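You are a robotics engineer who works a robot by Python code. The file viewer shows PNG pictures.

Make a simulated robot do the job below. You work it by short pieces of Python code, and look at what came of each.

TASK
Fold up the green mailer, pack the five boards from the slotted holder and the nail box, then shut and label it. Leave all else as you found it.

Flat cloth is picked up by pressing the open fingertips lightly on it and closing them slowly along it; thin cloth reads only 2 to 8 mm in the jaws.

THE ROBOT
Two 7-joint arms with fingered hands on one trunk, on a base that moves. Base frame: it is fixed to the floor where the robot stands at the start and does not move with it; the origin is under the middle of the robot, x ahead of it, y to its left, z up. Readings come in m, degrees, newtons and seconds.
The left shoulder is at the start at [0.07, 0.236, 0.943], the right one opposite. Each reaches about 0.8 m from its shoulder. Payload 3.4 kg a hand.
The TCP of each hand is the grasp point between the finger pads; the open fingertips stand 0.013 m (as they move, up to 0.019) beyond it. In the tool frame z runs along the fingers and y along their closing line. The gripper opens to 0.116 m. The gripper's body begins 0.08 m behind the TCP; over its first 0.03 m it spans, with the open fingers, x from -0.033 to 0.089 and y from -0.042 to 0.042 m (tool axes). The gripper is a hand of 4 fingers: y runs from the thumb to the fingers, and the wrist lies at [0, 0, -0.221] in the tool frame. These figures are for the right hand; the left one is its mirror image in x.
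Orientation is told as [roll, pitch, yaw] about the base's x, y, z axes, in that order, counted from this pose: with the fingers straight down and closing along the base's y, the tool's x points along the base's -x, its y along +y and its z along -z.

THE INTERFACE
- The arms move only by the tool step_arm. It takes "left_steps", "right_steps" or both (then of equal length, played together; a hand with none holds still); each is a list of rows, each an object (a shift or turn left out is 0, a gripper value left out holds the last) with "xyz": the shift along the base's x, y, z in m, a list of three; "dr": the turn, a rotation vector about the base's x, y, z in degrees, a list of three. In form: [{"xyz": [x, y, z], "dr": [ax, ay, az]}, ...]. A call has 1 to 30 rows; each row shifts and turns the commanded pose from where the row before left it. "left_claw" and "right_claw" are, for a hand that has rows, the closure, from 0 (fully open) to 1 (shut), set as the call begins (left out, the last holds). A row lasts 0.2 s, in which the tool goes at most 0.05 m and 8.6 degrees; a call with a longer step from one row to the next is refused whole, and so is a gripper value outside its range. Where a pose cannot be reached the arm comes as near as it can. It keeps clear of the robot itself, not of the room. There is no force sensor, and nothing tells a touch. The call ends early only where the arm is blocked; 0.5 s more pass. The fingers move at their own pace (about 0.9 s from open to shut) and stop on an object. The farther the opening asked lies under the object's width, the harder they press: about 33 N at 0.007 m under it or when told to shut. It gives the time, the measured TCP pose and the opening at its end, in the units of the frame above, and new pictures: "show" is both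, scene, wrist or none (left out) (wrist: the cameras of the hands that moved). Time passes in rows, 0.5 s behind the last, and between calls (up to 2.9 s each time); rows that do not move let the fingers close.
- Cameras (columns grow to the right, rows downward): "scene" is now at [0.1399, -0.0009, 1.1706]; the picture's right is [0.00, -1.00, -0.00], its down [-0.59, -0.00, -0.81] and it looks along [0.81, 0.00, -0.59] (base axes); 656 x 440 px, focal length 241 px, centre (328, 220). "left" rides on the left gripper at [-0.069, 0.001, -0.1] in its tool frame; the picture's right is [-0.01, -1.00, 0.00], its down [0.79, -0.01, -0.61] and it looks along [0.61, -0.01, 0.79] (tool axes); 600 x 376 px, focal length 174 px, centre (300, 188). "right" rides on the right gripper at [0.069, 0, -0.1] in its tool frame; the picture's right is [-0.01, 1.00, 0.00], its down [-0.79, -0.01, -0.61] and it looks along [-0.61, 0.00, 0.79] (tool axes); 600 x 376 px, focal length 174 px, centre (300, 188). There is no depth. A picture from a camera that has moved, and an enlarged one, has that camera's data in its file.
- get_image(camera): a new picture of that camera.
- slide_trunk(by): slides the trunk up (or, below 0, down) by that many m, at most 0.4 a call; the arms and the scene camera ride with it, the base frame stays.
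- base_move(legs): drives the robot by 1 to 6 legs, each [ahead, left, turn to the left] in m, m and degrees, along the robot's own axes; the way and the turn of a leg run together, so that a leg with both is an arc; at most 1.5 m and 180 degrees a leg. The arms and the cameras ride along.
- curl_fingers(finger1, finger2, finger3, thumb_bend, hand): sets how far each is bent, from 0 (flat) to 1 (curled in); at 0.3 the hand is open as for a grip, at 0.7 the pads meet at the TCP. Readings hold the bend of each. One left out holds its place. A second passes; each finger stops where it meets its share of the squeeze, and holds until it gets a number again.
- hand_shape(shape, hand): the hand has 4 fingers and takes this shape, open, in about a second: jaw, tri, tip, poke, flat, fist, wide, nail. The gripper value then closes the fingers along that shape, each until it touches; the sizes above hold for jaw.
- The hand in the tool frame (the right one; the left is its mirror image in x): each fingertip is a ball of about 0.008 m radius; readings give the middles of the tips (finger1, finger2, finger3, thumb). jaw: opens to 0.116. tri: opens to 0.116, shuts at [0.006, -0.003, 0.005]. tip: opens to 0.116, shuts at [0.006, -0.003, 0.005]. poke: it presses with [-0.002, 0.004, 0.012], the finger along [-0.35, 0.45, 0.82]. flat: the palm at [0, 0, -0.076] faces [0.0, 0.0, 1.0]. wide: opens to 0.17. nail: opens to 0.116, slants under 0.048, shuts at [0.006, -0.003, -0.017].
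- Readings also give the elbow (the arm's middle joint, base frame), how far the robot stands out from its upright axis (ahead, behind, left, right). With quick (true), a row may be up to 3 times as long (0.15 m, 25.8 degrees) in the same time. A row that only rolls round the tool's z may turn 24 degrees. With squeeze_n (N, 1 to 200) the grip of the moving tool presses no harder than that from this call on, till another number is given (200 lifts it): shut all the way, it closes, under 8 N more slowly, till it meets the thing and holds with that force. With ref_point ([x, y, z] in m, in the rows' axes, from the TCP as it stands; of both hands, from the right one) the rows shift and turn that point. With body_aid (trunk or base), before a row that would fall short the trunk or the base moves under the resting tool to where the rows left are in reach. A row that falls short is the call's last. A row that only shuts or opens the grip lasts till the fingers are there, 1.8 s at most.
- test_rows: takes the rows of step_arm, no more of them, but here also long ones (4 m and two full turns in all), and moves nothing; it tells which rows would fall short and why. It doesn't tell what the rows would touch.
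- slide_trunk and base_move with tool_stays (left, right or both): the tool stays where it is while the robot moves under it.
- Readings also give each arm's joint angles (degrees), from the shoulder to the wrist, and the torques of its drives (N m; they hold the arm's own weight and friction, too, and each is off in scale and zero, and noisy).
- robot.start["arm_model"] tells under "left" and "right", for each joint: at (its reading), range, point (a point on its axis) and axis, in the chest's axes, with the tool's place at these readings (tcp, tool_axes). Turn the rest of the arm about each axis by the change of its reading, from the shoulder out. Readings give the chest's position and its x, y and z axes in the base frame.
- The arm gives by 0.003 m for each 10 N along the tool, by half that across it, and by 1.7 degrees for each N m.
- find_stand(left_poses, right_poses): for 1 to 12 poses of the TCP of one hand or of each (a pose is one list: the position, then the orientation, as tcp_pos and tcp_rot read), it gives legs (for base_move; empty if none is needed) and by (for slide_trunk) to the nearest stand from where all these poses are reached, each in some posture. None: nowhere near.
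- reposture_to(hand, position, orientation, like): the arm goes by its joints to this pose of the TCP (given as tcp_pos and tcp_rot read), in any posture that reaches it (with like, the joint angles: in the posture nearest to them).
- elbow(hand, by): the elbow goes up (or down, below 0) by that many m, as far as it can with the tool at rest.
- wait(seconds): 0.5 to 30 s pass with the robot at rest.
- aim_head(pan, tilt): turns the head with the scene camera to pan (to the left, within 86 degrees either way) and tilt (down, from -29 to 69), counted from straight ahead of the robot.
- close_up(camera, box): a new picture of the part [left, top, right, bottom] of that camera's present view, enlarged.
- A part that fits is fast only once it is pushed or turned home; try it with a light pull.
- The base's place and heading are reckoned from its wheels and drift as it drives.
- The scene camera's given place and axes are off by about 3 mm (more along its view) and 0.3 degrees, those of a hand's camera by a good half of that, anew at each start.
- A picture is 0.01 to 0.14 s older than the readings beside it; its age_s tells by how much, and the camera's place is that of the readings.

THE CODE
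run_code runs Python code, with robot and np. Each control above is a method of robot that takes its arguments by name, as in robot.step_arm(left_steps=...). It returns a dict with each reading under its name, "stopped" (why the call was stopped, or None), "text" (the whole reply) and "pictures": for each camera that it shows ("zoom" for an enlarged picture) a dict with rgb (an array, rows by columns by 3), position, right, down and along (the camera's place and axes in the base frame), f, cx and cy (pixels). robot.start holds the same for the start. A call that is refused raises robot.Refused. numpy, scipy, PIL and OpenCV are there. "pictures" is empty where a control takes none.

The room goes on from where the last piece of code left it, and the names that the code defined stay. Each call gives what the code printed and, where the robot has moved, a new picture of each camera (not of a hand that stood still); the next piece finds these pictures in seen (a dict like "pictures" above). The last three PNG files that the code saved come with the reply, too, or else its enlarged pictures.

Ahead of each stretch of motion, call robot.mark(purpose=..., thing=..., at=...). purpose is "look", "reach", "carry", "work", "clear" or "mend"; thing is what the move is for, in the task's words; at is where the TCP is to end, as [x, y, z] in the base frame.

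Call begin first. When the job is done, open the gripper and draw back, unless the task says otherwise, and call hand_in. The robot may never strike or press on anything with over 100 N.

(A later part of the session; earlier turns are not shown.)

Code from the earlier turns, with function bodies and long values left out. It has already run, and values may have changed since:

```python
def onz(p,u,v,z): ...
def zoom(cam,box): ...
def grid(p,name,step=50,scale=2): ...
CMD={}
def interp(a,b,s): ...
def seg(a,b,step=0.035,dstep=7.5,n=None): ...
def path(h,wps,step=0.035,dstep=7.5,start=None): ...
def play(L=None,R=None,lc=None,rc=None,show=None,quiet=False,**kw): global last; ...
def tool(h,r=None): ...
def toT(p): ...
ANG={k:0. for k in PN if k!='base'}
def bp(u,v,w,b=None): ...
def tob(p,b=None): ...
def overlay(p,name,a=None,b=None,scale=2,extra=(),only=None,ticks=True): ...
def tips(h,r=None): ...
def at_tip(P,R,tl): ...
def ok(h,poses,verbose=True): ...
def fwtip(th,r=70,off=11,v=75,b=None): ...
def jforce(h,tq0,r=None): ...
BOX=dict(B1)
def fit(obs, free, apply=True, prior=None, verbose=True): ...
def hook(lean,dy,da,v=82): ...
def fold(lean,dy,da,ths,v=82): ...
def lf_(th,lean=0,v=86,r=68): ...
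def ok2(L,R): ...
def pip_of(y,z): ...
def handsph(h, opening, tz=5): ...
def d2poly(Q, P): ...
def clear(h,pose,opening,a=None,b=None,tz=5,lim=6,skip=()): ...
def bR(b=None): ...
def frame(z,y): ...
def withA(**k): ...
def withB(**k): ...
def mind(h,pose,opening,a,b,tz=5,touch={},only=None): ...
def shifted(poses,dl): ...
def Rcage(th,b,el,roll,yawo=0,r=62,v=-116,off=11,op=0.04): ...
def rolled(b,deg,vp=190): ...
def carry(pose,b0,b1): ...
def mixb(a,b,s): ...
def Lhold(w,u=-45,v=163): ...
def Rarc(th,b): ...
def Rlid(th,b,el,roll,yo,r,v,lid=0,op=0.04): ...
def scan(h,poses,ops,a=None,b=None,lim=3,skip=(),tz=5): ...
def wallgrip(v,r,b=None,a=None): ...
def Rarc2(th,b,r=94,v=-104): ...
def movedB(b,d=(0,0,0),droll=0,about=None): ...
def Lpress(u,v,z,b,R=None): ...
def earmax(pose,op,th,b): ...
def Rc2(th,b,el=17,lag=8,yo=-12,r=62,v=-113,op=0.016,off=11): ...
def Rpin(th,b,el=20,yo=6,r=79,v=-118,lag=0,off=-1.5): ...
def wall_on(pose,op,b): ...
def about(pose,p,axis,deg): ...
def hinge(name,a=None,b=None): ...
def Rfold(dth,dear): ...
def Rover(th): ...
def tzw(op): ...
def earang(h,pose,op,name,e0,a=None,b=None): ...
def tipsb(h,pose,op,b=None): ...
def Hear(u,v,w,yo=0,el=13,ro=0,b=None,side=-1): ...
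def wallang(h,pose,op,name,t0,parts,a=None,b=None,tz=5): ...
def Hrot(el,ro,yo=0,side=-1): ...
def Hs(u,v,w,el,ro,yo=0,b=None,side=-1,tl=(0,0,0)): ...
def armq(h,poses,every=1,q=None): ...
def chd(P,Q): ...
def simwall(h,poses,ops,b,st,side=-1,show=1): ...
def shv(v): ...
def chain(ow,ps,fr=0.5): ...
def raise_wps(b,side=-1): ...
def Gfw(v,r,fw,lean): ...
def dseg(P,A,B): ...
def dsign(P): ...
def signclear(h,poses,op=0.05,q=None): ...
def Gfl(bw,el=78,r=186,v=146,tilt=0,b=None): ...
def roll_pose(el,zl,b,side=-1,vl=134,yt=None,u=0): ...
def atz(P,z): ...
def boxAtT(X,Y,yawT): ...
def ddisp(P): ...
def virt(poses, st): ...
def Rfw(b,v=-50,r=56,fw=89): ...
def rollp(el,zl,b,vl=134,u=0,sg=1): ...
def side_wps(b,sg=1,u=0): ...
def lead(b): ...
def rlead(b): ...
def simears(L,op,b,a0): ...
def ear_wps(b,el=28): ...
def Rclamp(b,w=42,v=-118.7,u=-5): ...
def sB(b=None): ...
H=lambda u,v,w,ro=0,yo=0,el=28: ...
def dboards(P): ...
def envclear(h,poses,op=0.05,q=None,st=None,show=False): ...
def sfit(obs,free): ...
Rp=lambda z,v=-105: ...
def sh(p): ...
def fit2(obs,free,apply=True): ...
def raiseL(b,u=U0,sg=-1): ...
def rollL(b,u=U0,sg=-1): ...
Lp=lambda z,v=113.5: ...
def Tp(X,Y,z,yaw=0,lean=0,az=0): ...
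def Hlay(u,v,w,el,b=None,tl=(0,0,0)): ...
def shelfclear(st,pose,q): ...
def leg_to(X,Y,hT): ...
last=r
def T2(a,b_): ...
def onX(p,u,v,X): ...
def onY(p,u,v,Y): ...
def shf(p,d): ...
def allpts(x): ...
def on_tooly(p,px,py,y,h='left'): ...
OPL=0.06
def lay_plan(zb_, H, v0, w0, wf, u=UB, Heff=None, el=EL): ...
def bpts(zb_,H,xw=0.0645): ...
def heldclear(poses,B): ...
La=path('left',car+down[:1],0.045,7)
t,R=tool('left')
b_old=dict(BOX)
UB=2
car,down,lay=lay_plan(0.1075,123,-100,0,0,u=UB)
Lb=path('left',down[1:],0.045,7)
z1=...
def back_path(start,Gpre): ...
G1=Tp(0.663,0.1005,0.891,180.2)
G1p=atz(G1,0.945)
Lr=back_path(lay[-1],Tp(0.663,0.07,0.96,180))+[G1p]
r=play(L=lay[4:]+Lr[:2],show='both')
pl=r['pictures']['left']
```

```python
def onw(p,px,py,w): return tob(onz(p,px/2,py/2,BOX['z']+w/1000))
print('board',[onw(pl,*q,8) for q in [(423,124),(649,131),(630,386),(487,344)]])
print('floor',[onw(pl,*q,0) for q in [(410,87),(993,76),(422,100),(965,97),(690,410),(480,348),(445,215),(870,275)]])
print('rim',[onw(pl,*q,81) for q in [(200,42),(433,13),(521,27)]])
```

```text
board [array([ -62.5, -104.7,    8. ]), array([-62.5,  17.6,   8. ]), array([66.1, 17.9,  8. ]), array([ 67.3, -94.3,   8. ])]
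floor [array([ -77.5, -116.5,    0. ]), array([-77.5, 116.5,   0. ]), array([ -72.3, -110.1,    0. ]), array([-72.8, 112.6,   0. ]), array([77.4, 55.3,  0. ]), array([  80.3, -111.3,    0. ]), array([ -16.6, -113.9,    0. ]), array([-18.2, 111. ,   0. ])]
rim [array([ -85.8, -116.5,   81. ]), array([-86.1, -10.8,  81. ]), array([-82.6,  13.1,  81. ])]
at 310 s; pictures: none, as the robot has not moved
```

```python
def fetch(name,G,zpre,zlift,op=0.032,via=None):
    Gp=atz(G,zpre); tG=toT(G[0])
    w=[Hlay(UB-14,70,135,74),Tp(0.668,-0.12,0.965,174,6,90)]+(via or [Tp(tG[0],tG[1]-0.025,zpre+0.012,180)])+[Gp]
    L=path('left',w,0.048,7.5)+path('left',[G],0.022,start=Gp)
    if not ok('left',L): return None
    robot.mark(purpose='reach',thing=name,at=[float(x) for x in G[0]])
    r=play(L=L,lc=1-op/0.116,quiet=True)
    if r['stopped']: return None
    r=play(L=[G],lc=1.0,quiet=True); zg=r['left_tcp_pos'][2]; print('grip',toT(r['left_tcp_pos']),r['left_opening'],r['left_fingertips'])
    if not 0.002<r['left_opening']<0.016: return None
    robot.mark(purpose='carry',thing=name,at=[float(x) for x in bp(UB,-40,100)])
    L=[atz(G,G[0][2]+0.008),atz(G,G[0][2]+0.022)]; L+=seg(L[-1],atz(G,zlift),0.035)
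    r=play(L=L,show='both',quiet=True); print(r['left_fingertips'])
    return zg-0.8094
zb1=fetch('board 2 of 5',Tp(0.663,0.0995,0.891,180.2),0.935,0.995)
print(zb1); zb2=zoom('scene',[20,170,230,330]); grid(zb2,'zb.png')
```

```text
grip [0.6636 0.1002 0.8911] 0.0044 [[-0.0186, 0.0092, 0.0039], [0.019, 0.0102, 0.0038], [0.0194, -0.0073, 0.0042], [-0.0187, -0.0083, 0.003]]
[[-0.0186, 0.0092, 0.0039], [0.019, 0.0102, 0.0038], [0.0194, -0.0073, 0.0042], [-0.0187, -0.0083, 0.003]]
0.0817
at 317 s; pictures: scene, left, zb.png
```

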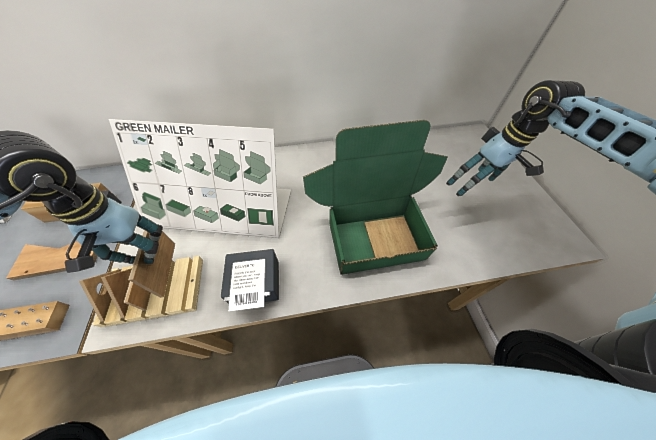

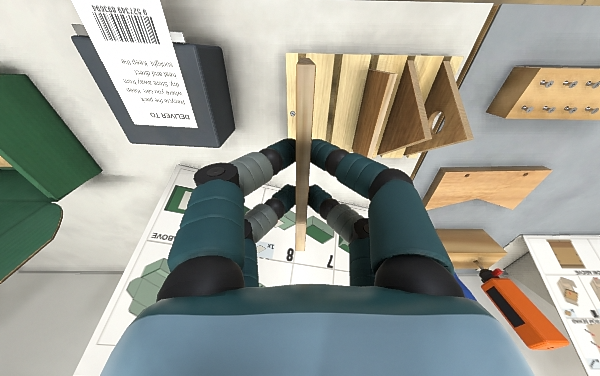

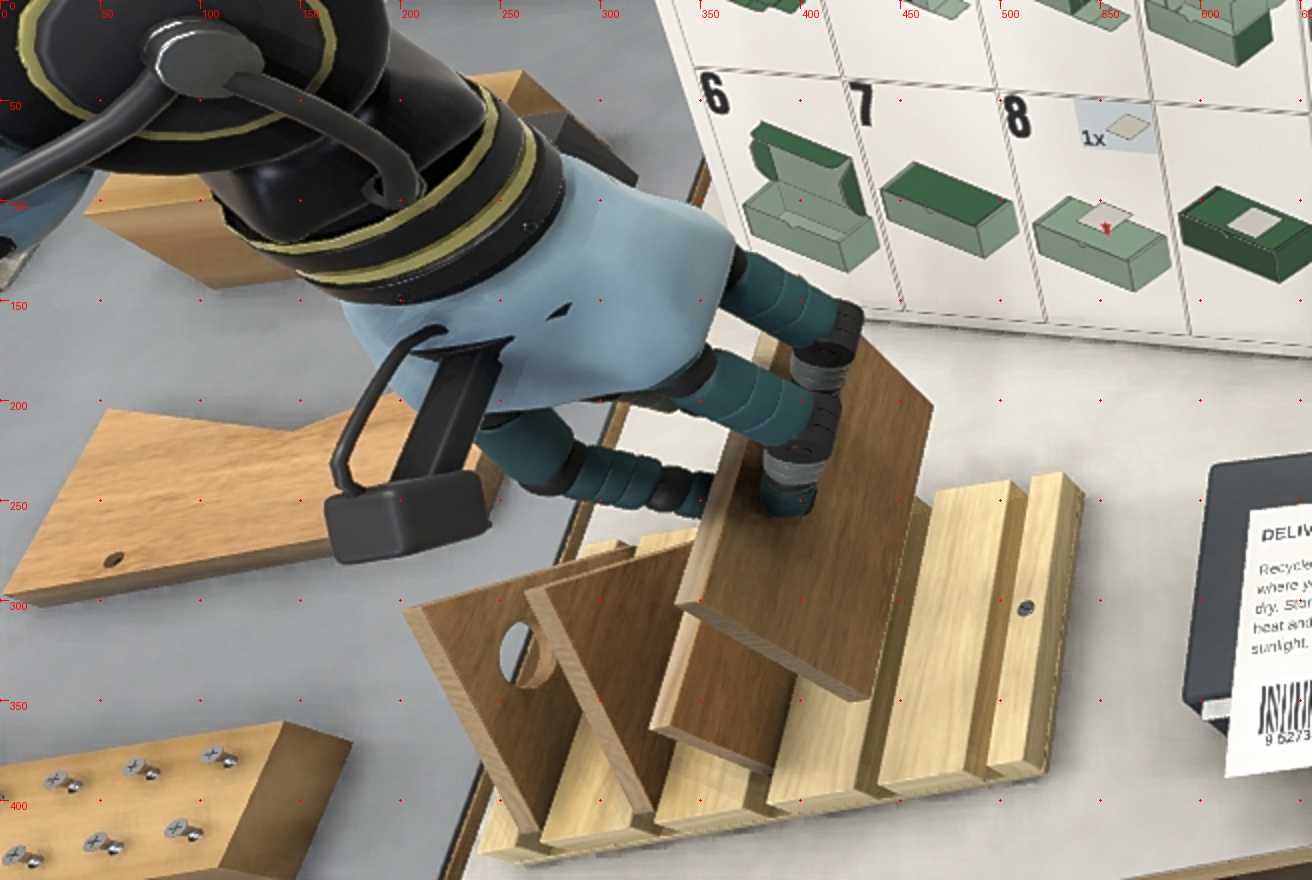

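```python
for px in [(697,602),(869,697),(934,407)]: print(on_tooly(sh(zb2),*px,0.0045))
def place(zb_,H,v0,w0,wf,Heff=None,xw=0.0645,u=None,name='board'):
    u=UB if u is None else u
    car,down,lay=lay_plan(zb_,H,v0,w0,wf,u=u,Heff=Heff)
    car[0]=Tp(0.668,toT(CMD['left'][0])[1]-0.11,CMD['left'][0][2],177,6,90)
    La=path('left',car+down,0.048,7.5); hc=heldclear(La[:-2],bpts(zb_,H,xw)); print(len(La),min(hc))
    up=path('left',[Hlay(u-2,24,max(75,wf+62),64)+(0.03,)],start=lay[-1])
    scan('left',La,0.008,lim=5); scan('left',lay+up,OPL,lim=5,skip=('base',))
    if min(hc)[0]<4 or not ok('left',La+lay+up): return None
    r=play(L=La,quiet=True); print('down err',np.round((np.array(r['left_tcp_pos'])-CMD['left'][0])*1000,1),r['stopped'])
    if r['stopped']: return None
    r=play(L=[La[-1]]*2+lay,lc=1-OPL/0.116,quiet=True)
    robot.mark(purpose='clear',thing=name,at=[float(x) for x in up[-1][0]])
    r=play(L=up,show='both'); grid(r['pictures']['left'],'l.png'); return r['pictures']['left']
pl=place(0.082,98,-95,8,8,name='board 2 of 5')
```

```text
[-63.7   4.5 -17.5]
[-63.7   4.5  79.9]
[64.7  4.5 84.2]
18 (11.6, 'iwR')
down err [0.9 0.3 1.1] None
t 326.3 stopped None
left [ 0.7774 -0.1838  0.8788] [25.7, 0.0, -164.5] err mm [0.2 0.  0. ] deg 0.3 open 0.0595 elb [0.5799, 0.1495, 1.1593] q [79.0, -2.2, -101.9, 71.9, -89.8, 50.8, 163.0]
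right [ 0.9131 -0.4399  0.9504] [6.6, -7.4, 34.8] err mm [-0.8  1.9 -0.1] deg 0.0 open 0.1154 elb [0.6083, -0.5549, 1.2043] q [86.4, 73.2, -93.1, 77.8, -81.3, 77.9, 73.3]
chest [0.3124, -0.1275, 1.2151]
at 326 s; pictures: scene, left, l.png
```

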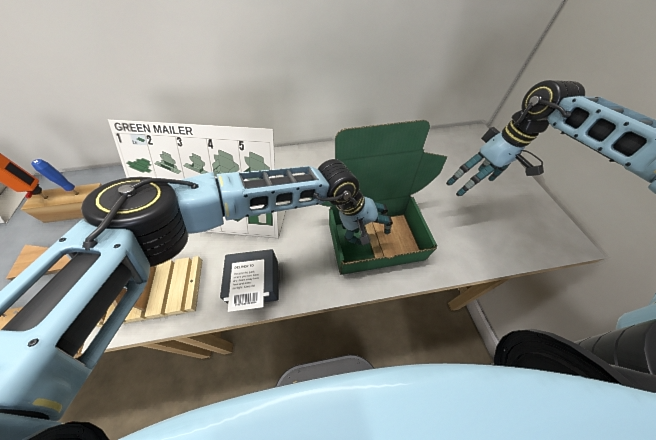

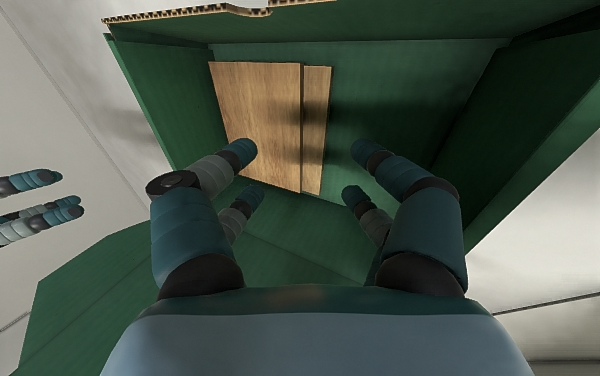

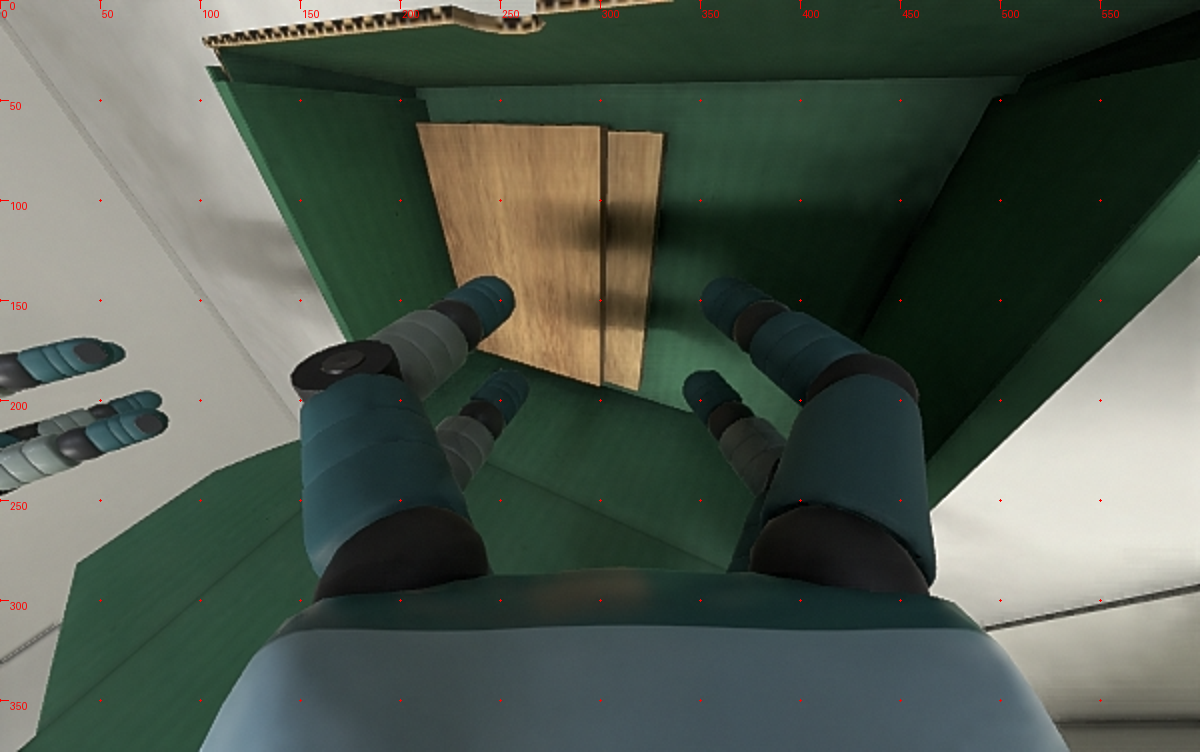

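```python
print('board2',[onw(pl,*q,16) for q in [(416,123),(601,125),(599,386)]],'board1',[onw(pl,*q,8) for q in [(663,133),(639,391)]])
# finger room between boards in the holder
def gable(Xc,ztop): return np.array([(Xc,ztop),(Xc-0.065,ztop-0.091),(Xc-0.065,0.809),(Xc+0.065,0.809),(Xc+0.065,ztop-0.091)])
HB={'b3':(0.1916,np.array([(0.608,0.892),(0.608,0.809),(0.7185,0.809),(0.7185,0.892)])),'b4':(0.2365,gable(0.6633,0.917)),'b5':(0.2820,gable(0.6637,0.917))}
def boardclear(pose,op,names):
    S,N=handsph('left',op); W=np.array([toT(p) for p in pose[0]+S[:,:3]@pose[1].T]); out={}
    for k in names:
        Y,Pg=HB[k]; Q=np.c_[W[:,0],W[:,2],W[:,1]-Y-0.0015]   # d2poly: slab of 3 mm below 0
        d=(d2poly(Q,Pg)-0.0025-S[:,3])*1000; out[k]=(round(float(d.min()),1),N[int(d.argmin())])
    return out
for dx in (0,-0.02,-0.028):
  for op in (0.02,0.028):
    for lean in (0,8):
        print(dx,op,lean,boardclear(Tp(0.663+dx,0.1916,0.877,180,lean,-90),op,['b3','b4']))
for op in (0.018,0.024):
    for lean in (0,6,10): print('b5',op,lean,boardclear(Tp(0.6637,0.282,0.882,180,lean,90),op,['b5','b4']))
```

```text
board2 [array([ -63.9, -105.5,   16. ]), array([-65.2,  -5.6,  16. ]), array([64.7, -5.3, 16. ])] board1 [array([-63. ,  17.1,   8. ]), array([66., 18.,  8.])]
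0 0.02 0 {'b3': (6.0, 'f2tip'), 'b4': (-2.1, 'f3mid')}
0 0.02 8 {'b3': (5.1, 'f1tip'), 'b4': (2.8, 'f3mid')}
0 0.028 0 {'b3': (10.0, 'f1tip'), 'b4': (-3.2, 'f3mid')}
0 0.028 8 {'b3': (9.1, 'f2tip'), 'b4': (1.1, 'f3mid')}
-0.02 0.02 0 {'b3': (6.0, 'f2tip'), 'b4': (-12.5, 'f3prox')}
-0.02 0.02 8 {'b3': (5.1, 'f1tip'), 'b4': (-5.8, 'f3prox')}
-0.02 0.028 0 {'b3': (10.0, 'f2tip'), 'b4': (-12.0, 'f3mid')}
-0.02 0.028 8 {'b3': (9.1, 'f2tip'), 'b4': (-6.6, 'f3mid')}
-0.028 0.02 0 {'b3': (6.0, 'thtip'), 'b4': (-7.9, 'f3mid')}
-0.028 0.02 8 {'b3': (5.1, 'f1tip'), 'b4': (-2.1, 'f3mid')}
-0.028 0.028 0 {'b3': (10.0, 'f3tip'), 'b4': (-8.2, 'f3mid')}
-0.028 0.028 8 {'b3': (9.1, 'f2tip'), 'b4': (-3.2, 'f3mid')}
b5 0.018 0 {'b5': (5.0, 'f1tip'), 'b4': (0.8, 'f1mid')}
b5 0.018 6 {'b5': (4.4, 'f3tip'), 'b4': (4.3, 'f1mid')}
b5 0.018 10 {'b5': (3.9, 'f3tip'), 'b4': (6.6, 'f1mid')}
b5 0.024 0 {'b5': (8.0, 'f1tip'), 'b4': (-0.1, 'f1mid')}
b5 0.024 6 {'b5': (7.4, 'f3tip'), 'b4': (3.0, 'f1mid')}
b5 0.024 10 {'b5': (6.8, 'f3tip'), 'b4': (5.2, 'f1mid')}
at 326 s; pictures: none, as the robot has not moved
```

```python
def fetch(name,G,zpre,zlift,op=0.032,Gup=None,check=()):
    Gp=atz(G,zpre); tG=toT(G[0]); Gup=Gup or G
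    w=[Hlay(UB-14,70,135,74),Tp(0.668,-0.12,0.965,174,6,90),(Tp(tG[0],tG[1]-0.03,zpre+0.012)[0],G[1]),Gp]
    L=path('left',w,0.048,7.5)+path('left',[G],0.02,start=Gp)
    if check:
        cl=[boardclear(p,op,check) for p in L[-9:]]; print([min(v[0] for v in c.values()) for c in cl])
        if min(min(v[0] for v in c.values()) for c in cl)<1.5: return None
    if not ok('left',L): return None
    robot.mark(purpose='reach',thing=name,at=[float(x) for x in G[0]])
    n=len(path('left',[G],0.02,start=Gp))
    r=play(L=L,lc=1-op/0.116,quiet=True); print('err',np.round((np.array(r['left_tcp_pos'])-G[0])*1000,1))
    if r['stopped']: return None
    r=play(L=[G],lc=1.0,quiet=True); zg=r['left_tcp_pos'][2]; print('grip',toT(r['left_tcp_pos']),r['left_opening'],r['left_fingertips'])
    if not 0.002<r['left_opening']<0.016: return None
    robot.mark(purpose='carry',thing=name,at=[float(x) for x in bp(UB,-40,100)])
    L=[atz(interp(G,Gup,0.5),G[0][2]+0.008),atz(Gup,G[0][2]+0.022)]; L+=seg(L[-1],atz(Gup,zlift),0.035)
    r=play(L=L,show='both',quiet=True); print(r['left_fingertips'])
    return zg-0.8094
zb1=fetch('board 3 of 5',Tp(0.663,0.1905,0.877,180.2,9,-90),0.942,0.985,op=0.021,Gup=Tp(0.663,0.1905,0.877,180.2),check=('b3','b4','b5'))
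print(zb1); zb2=zoom('scene',[20,170,230,330]); grid(zb2,'zb.png')
```

```text
[150.7, 110.3, 73.0, 50.4, 28.5, 20.5, 9.1, 5.9, 3.9]
err [-1.2  0.7  0. ]
grip [0.6622 0.1911 0.8765] 0.0048 [[-0.0191, 0.0084, 0.0037], [0.0194, 0.0088, 0.0047], [0.0192, -0.0085, 0.0048], [-0.0192, -0.0093, 0.0027]]
[[-0.0191, 0.0101, 0.0041], [0.0194, 0.0088, 0.0047], [0.0191, -0.0075, 0.0045], [-0.0189, -0.0079, 0.003]]
0.06709999999999994
at 334 s; pictures: scene, left, zb.png
```

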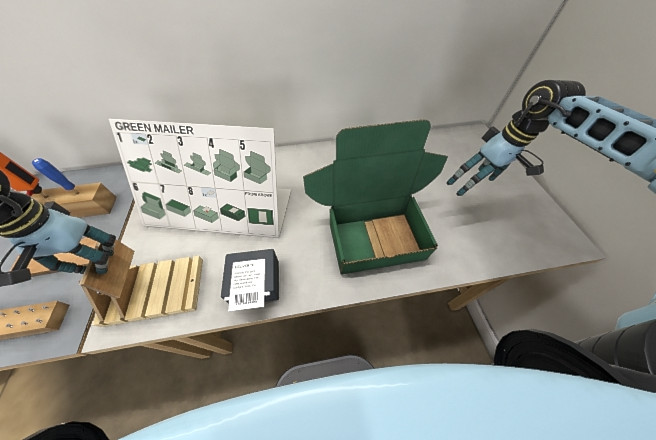

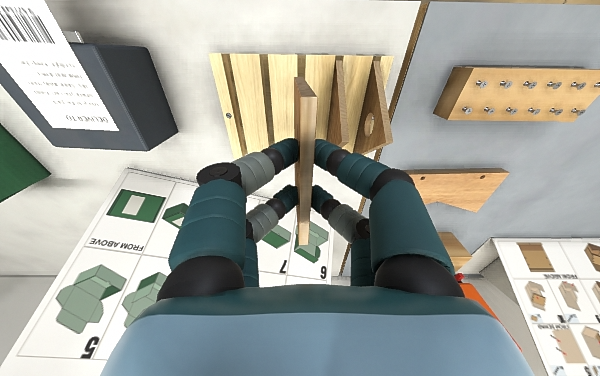

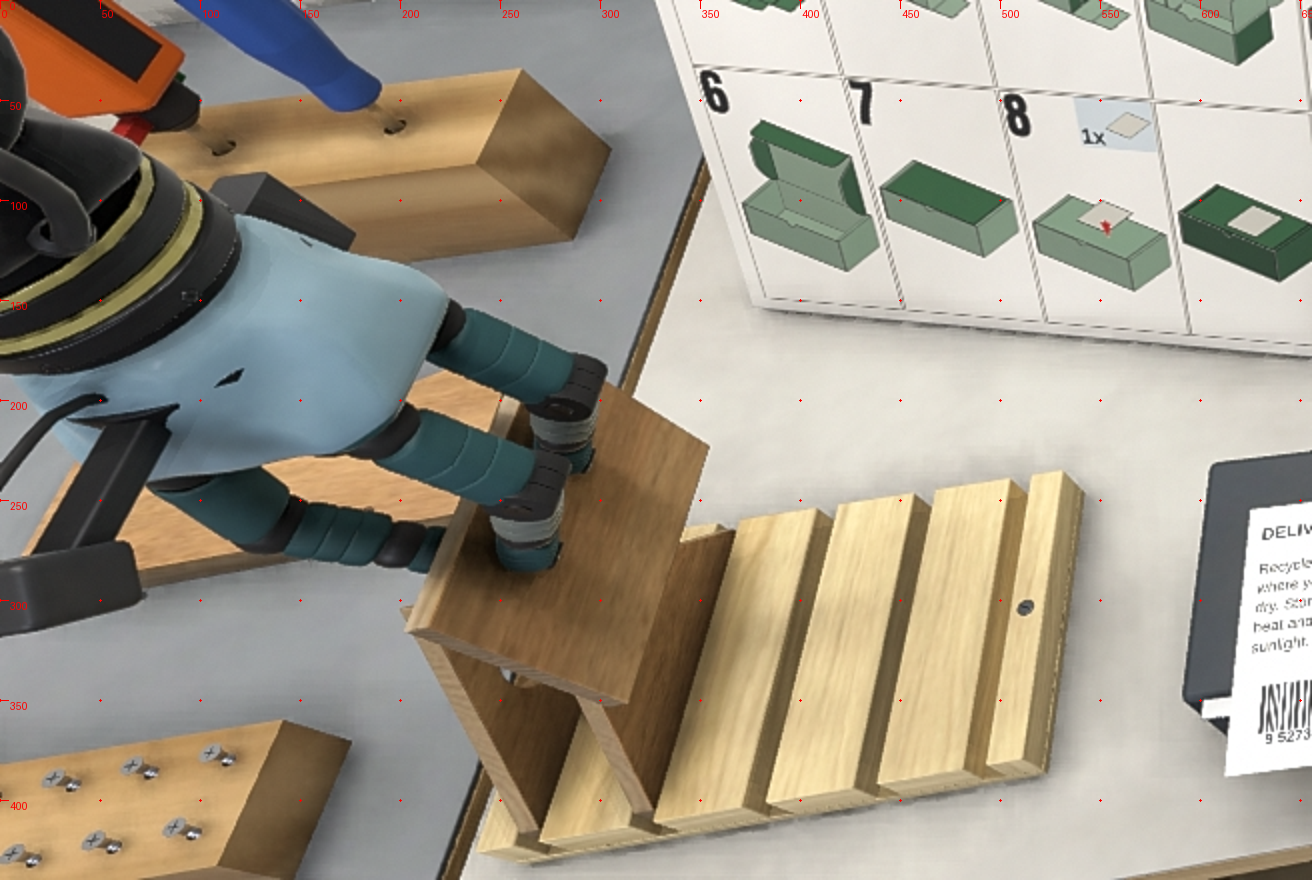

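```python
for px in [(425,633),(628,702),(709,447)]: print(on_tooly(sh(zb2),*px,0.005))
pl=place(0.067,83,-84,15,16,xw=0.055,name='board 3 of 5')
```

```text
[-54.8   5.  -17.1]
[-49.3   5.   72.5]
[60.5  5.  73.9]
20 (17.1, 'roL')
down err [ 0.9 -0.8  0.3] None
t 343.3 stopped None
left [ 0.778  -0.1843  0.882 ] [25.8, 0.1, -164.6] err mm [ 0.8 -0.5  0.2] deg 0.2 open 0.0597 elb [0.5847, 0.1495, 1.1748] q [83.3, -3.0, -106.4, 72.4, -84.2, 47.6, 162.9]
right [ 0.9132 -0.4415  0.9518] [6.6, -7.4, 34.8] err mm [-0.7  0.3  1.3] deg 0.0 open 0.1154 elb [0.6066, -0.5532, 1.2049] q [85.5, 73.3, -91.5, 77.9, -81.8, 78.5, 73.4]
chest [0.3129, -0.1275, 1.2119]
at 343 s; pictures: scene, left, l.png
```

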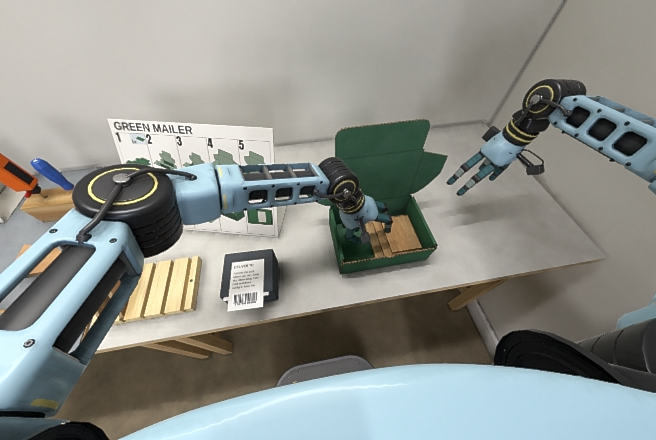

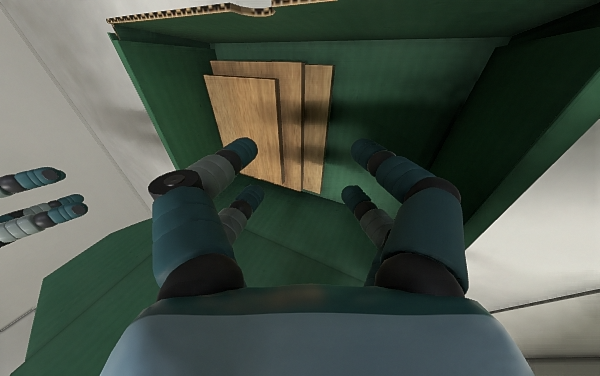

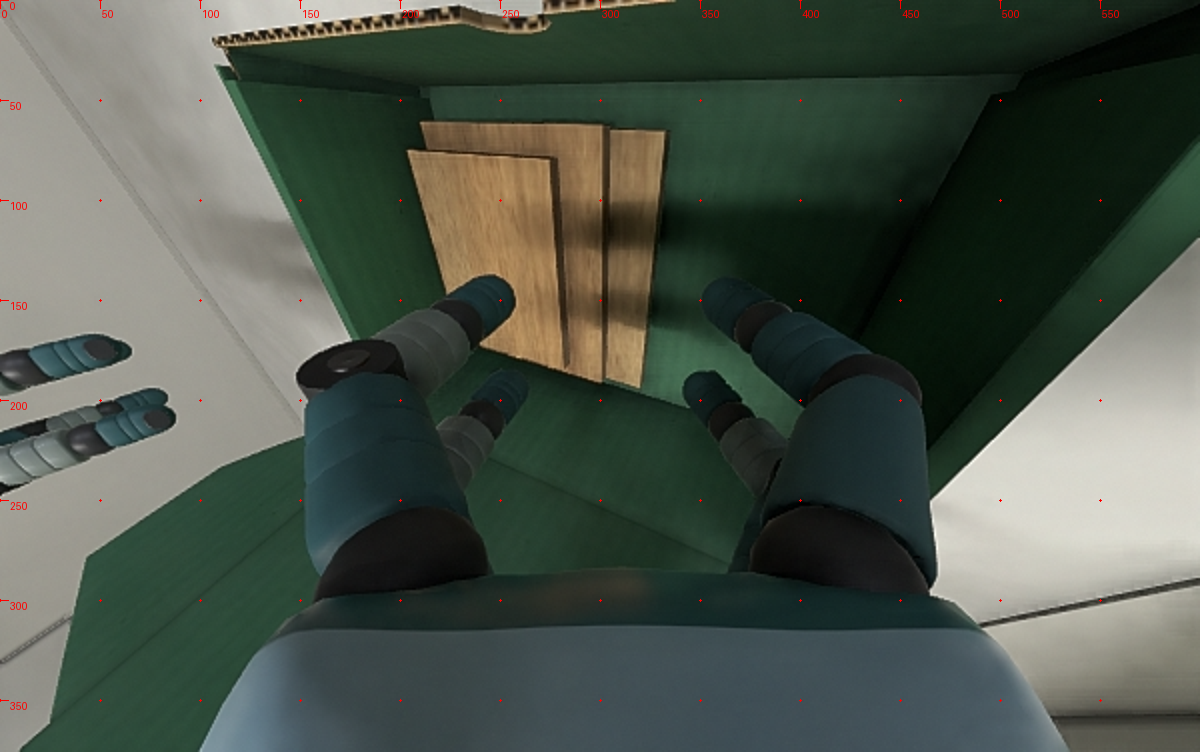

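```python
print('board3',[onw(pl,*q,24) for q in [(407,150),(551,157),(563,367),(443,287)]],'board2',[onw(pl,*q,16) for q in [(420,121),(604,124)]])
z1=zoom('scene',[370,195,445,270]); grid(z1,'z1.png')
z3=zoom('left',[180,30,300,170]); q=dict(z3); q['rgb']=np.clip((z3['rgb']/255.)**0.6*255,0,255).astype(np.uint8); overlay(q,'z3.png',only=[],extra=[bp(u,-113,w) for u in (-72,-50,0) for w in (0,24,84)])
```

```text
board3 [array([ -51.7, -110.3,   24. ]), array([-52.6, -25.8,  24. ]), array([ 55.6, -27.3,  24. ]), array([  20.7, -112.2,   24. ])] board2 [array([ -63.4, -105.3,   16. ]), array([-63.9,  -5.4,  16. ])]
at 343 s; pictures: z1.png, z3.png
```

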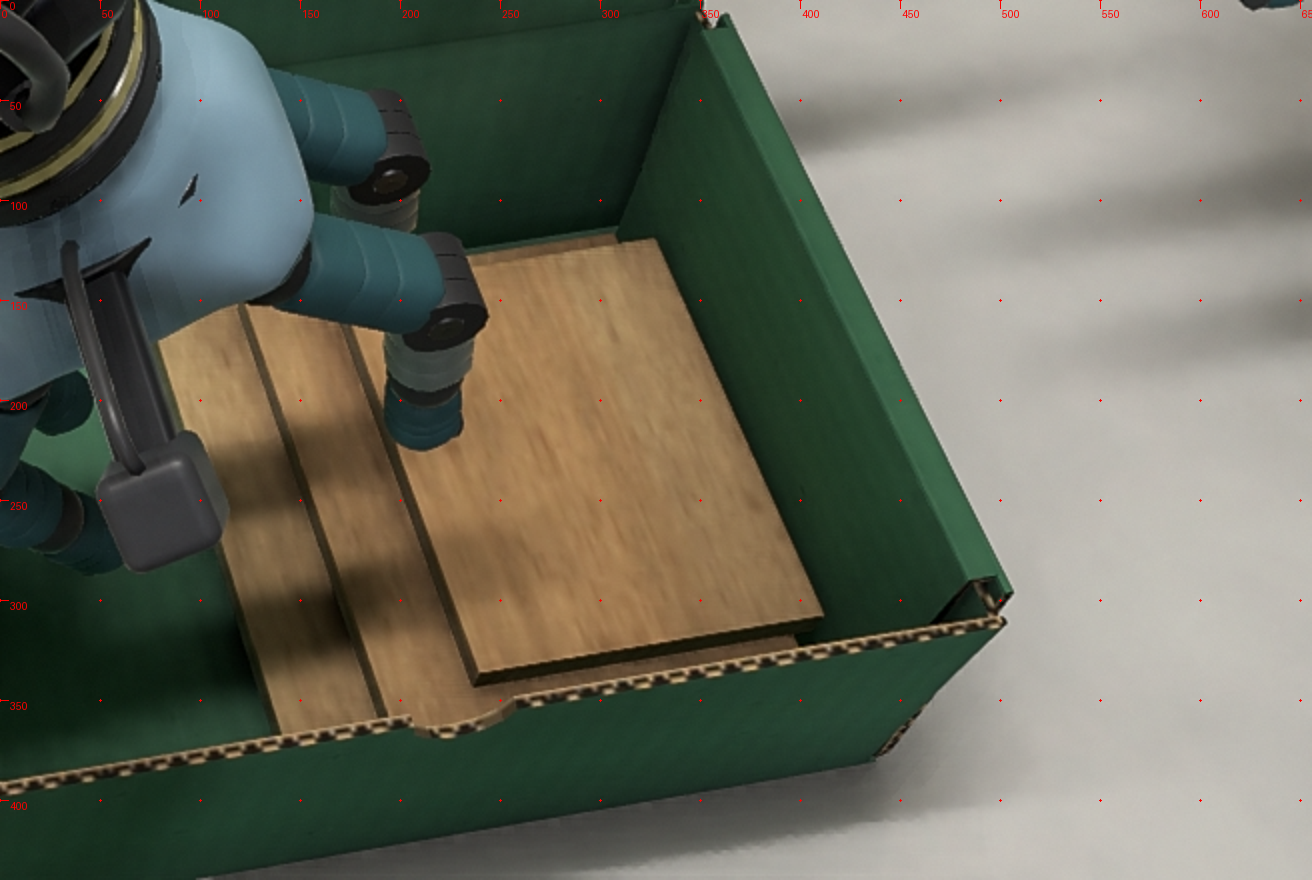

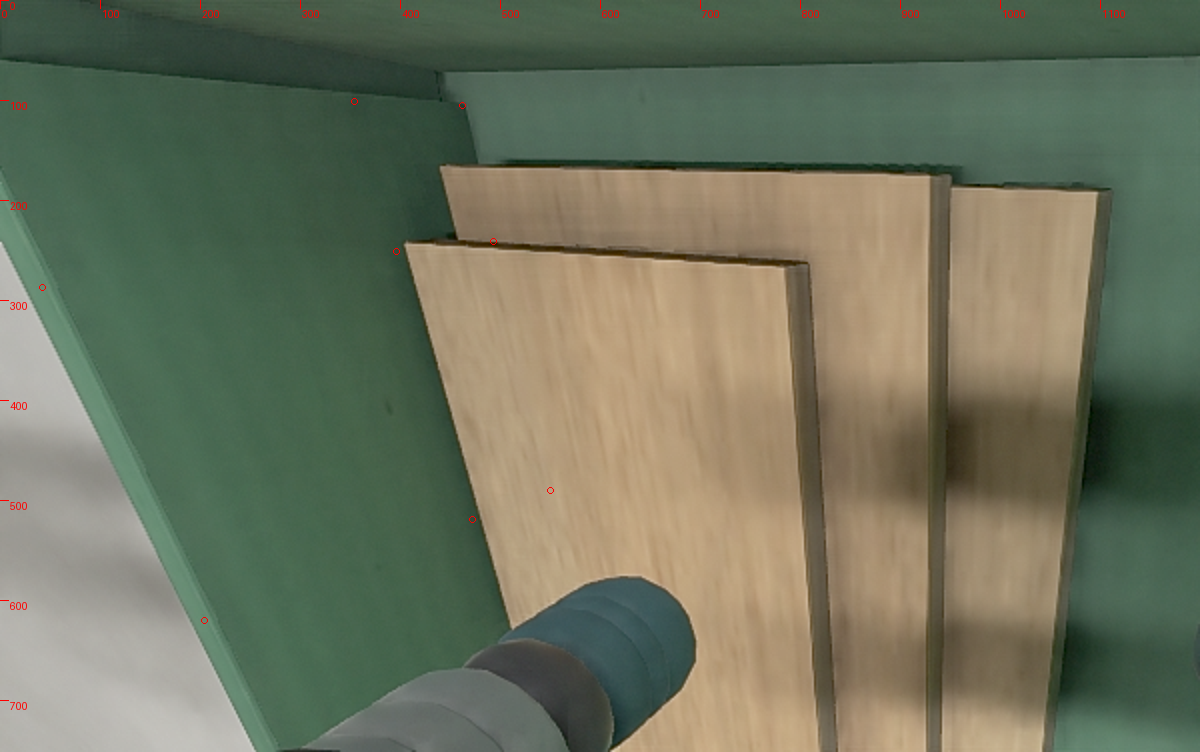

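```python
tp_=(0,-0.0185,0.005)
Wm=[Hlay(2,-30,50,56,tl=tp_)+(0.03,),Hlay(2,-38,36,54,tl=tp_)+(0.02,),Hlay(2,-38,29.5,54,tl=tp_)+(0.004,),Hlay(2,-23,29.5,54,tl=tp_)+(0.006,),Hlay(2,-22,42,55,tl=tp_),Hlay(0,24,80,64)+(0.035,)]
L=path('left',Wm,0.03,7); print(len(L)); scan('left',L,0.021,lim=6)
if ok('left',L):
    robot.mark(purpose='mend',thing='board 3 of 5',at=[float(x) for x in Wm[3][0]])
    r=play(L=L,lc=1-0.021/0.116,show='both'); pl=r['pictures']['left']; grid(pl,'l.png')
    z1=zoom('scene',[320,190,450,285]); overlay(sh(z1),'z1.png',only=['fw'])
```

```text
12
t 346.3 stopped None
left [ 0.7758 -0.1847  0.8836] [26.0, 0.0, -164.5] err mm [-1.4 -0.9 -0.2] deg 0.0 open 0.0216 elb [0.5829, 0.1529, 1.1738] q [83.5, -2.7, -106.2, 73.0, -84.3, 47.6, 163.4]
right [ 0.9131 -0.4413  0.9519] [6.6, -7.4, 34.8] err mm [-0.8  0.5  1.4] deg 0.0 open 0.1154 elb [0.6066, -0.5532, 1.2049] q [85.5, 73.3, -91.5, 77.9, -81.8, 78.5, 73.4]
chest [0.3127, -0.1273, 1.2118]
at 346 s; pictures: scene, left, l.png, z1.png
```

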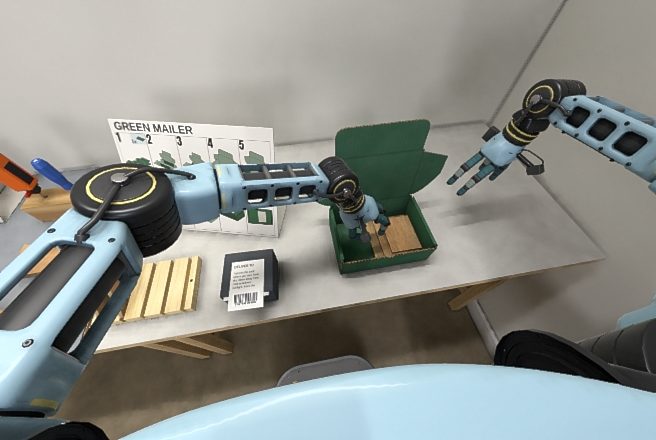

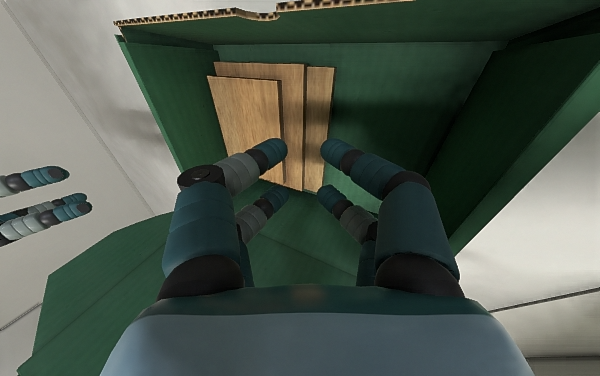

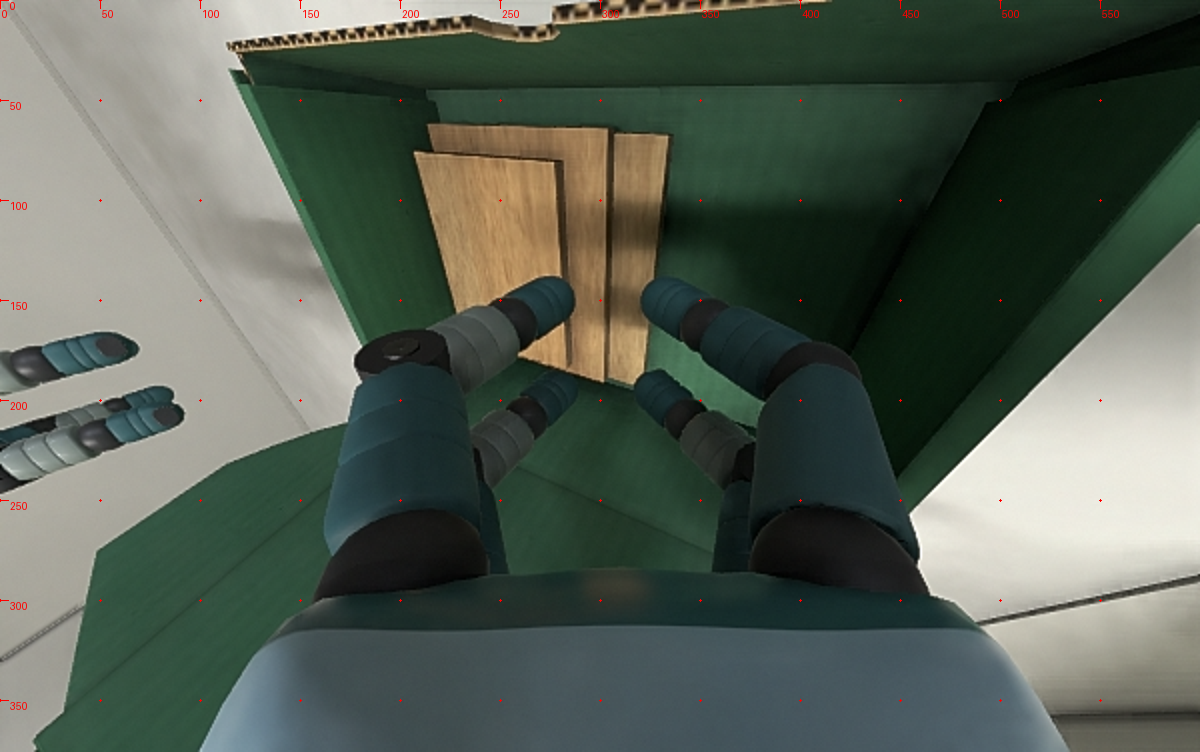

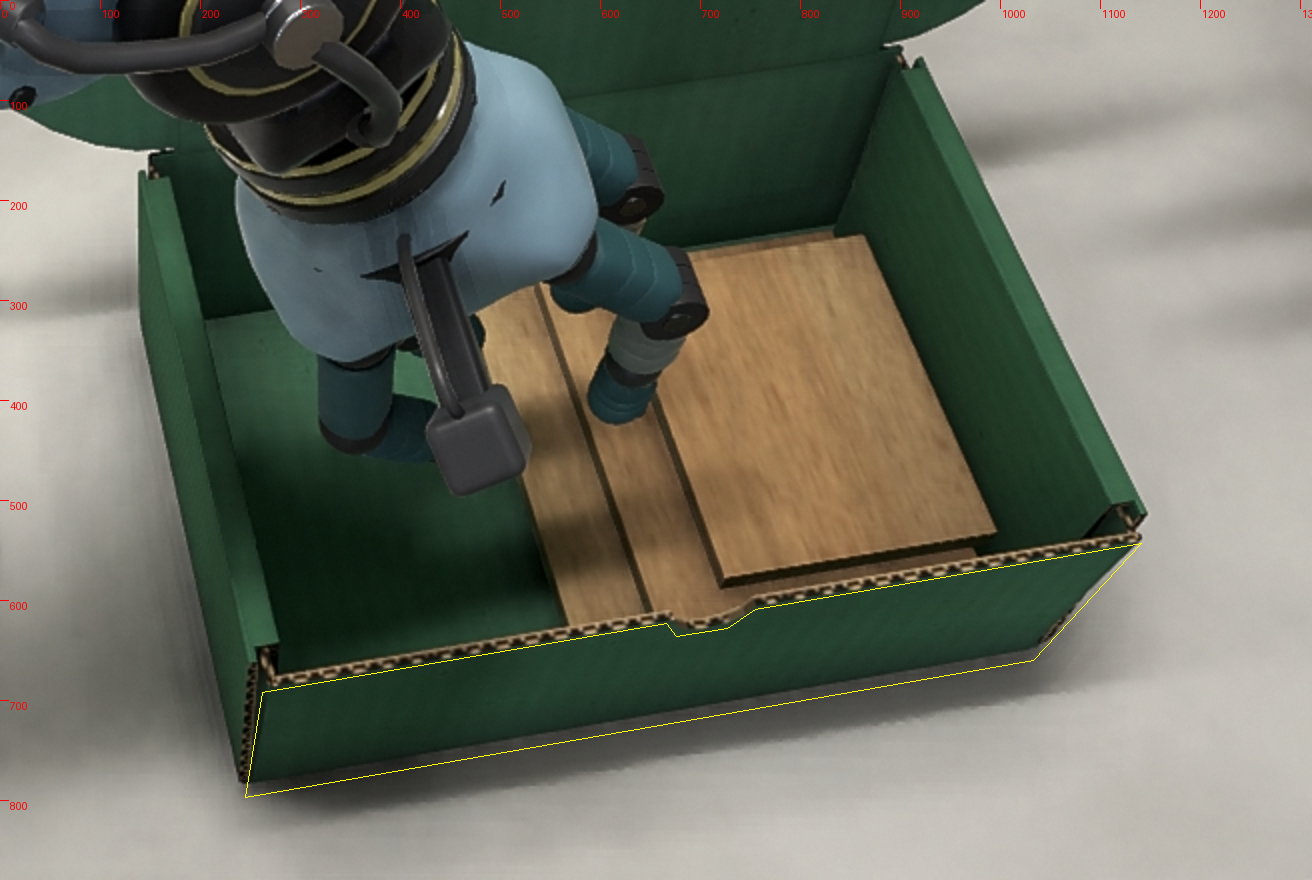

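```python
tql=last['left_joint torques']
Wm=[Hlay(2,-30,50,56,tl=tp_)+(0.03,),Hlay(2,-39,35,54,tl=tp_)+(0.02,),Hlay(2,-39,26,54,tl=tp_)+(0.005,)]
L=path('left',Wm,0.03,7)
r=play(L=L); print([tob(t) for t in tips('left')],r['left_fingertips'])
z1=zoom('scene',[350,200,430,270]); grid(z1,'z1.png')
```

```text
t 348.1 stopped None
left [ 0.7976 -0.2542  0.8473] [36.0, -0.1, -164.3] err mm [-1.6  1.4  2.6] deg 0.2 open 0.0207 elb [0.5728, 0.0896, 1.1235] q [71.0, -14.7, -102.9, 51.6, -81.8, 39.7, 149.6]
right [ 0.9113 -0.4413  0.9512] [6.5, -7.4, 34.8] err mm [-2.6  0.5  0.7] deg 0.1 open 0.1154 elb [0.6074, -0.5524, 1.201] q [85.4, 73.1, -91.5, 77.7, -81.7, 78.5, 73.3]
chest [0.3114, -0.1284, 1.2129]
[array([-18.5, -65.8,  51.7]), array([ 20.2, -67.5,  50.7]), array([ 19.3, -38.9,  30.1]), array([-18.4, -38.6,  30.8])] [[-0.0194, 0.0181, 0.0031], [0.0193, 0.0191, 0.0049], [0.0185, -0.0162, 0.0048], [-0.0192, -0.0161, 0.004]]
at 348 s; pictures: scene, left, z1.png
```

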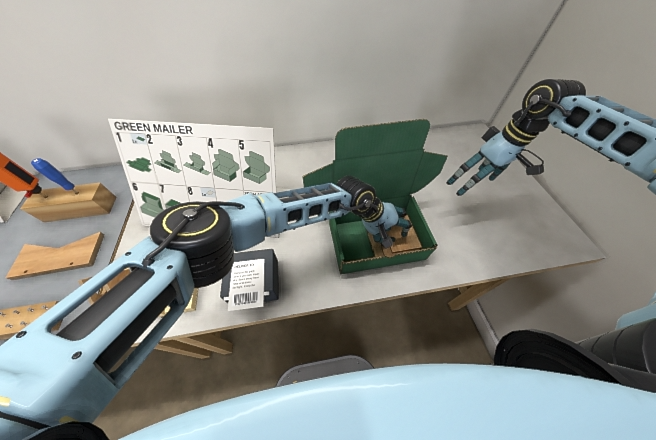

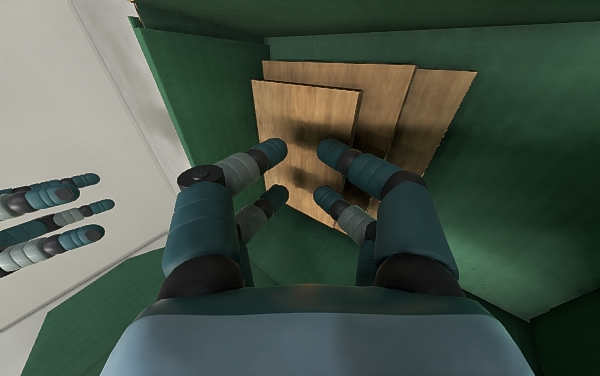

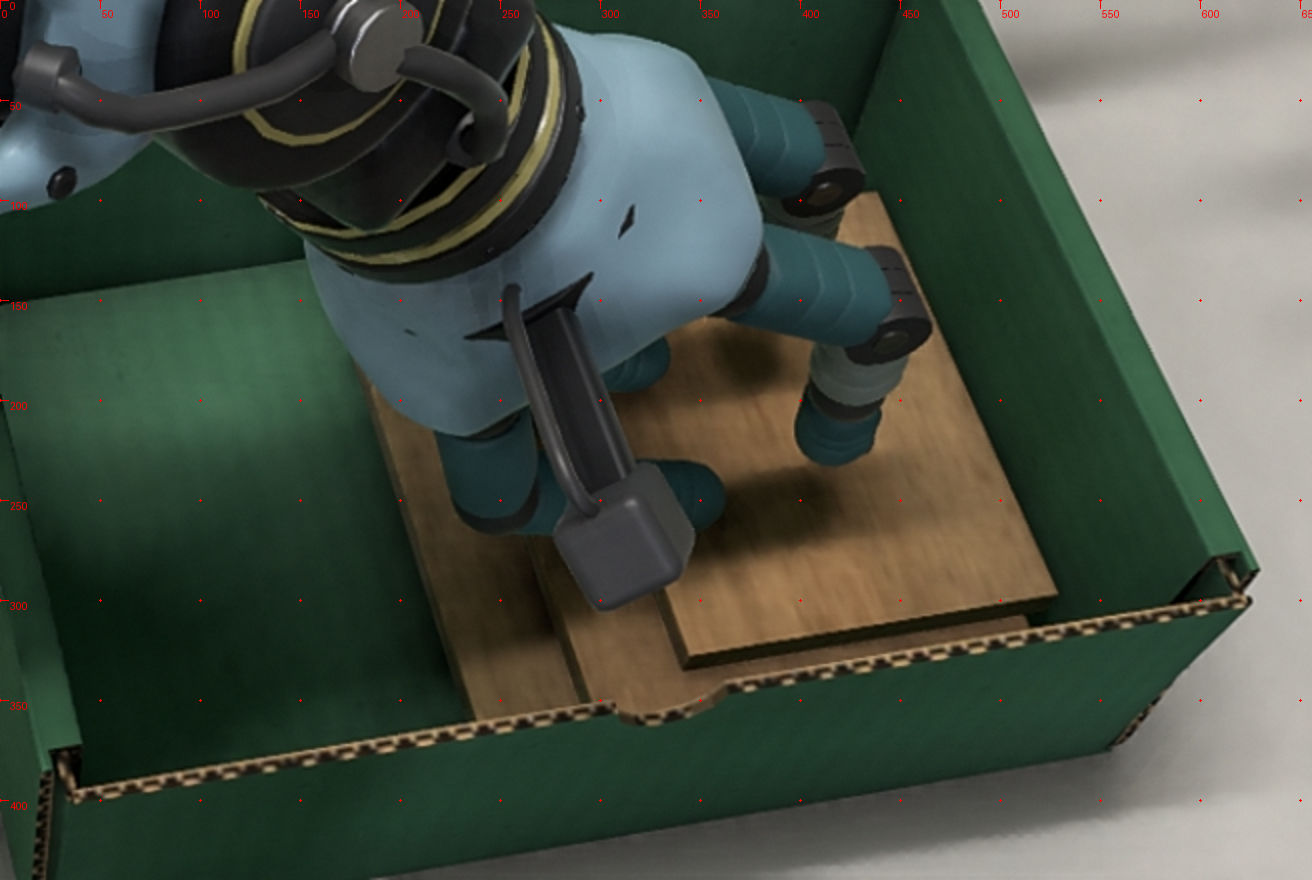

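```python
L=path('left',[Hlay(2,-23,26,54,tl=tp_)],0.0055)
r=play(L=L,show='wrist'); print([tob(t) for t in tips('left')][2:])
z1=zoom('scene',[320,190,450,285]); overlay(sh(z1),'z1.png',only=['fw'])
```

```text
t 349.5 stopped None
left [ 0.7947 -0.2383  0.845 ] [36.0, -0.1, -164.2] err mm [-0.2  1.9  0.3] deg 0.3 open 0.0249 elb [0.5738, 0.1101, 1.127] q [71.9, -10.6, -103.7, 57.2, -82.8, 38.7, 151.7]
right [ 0.9114 -0.4409  0.9511] [6.5, -7.4, 34.8] err mm [-2.5  0.9  0.6] deg 0.1 open 0.1154 elb [0.6074, -0.5524, 1.201] q [85.4, 73.1, -91.5, 77.7, -81.8, 78.5, 73.4]
chest [0.3116, -0.1285, 1.2126]
[array([ 21.2, -17.4,  24.4]), array([-16.4, -17.8,  23.5])]
at 350 s; pictures: scene, left, z1.png
```

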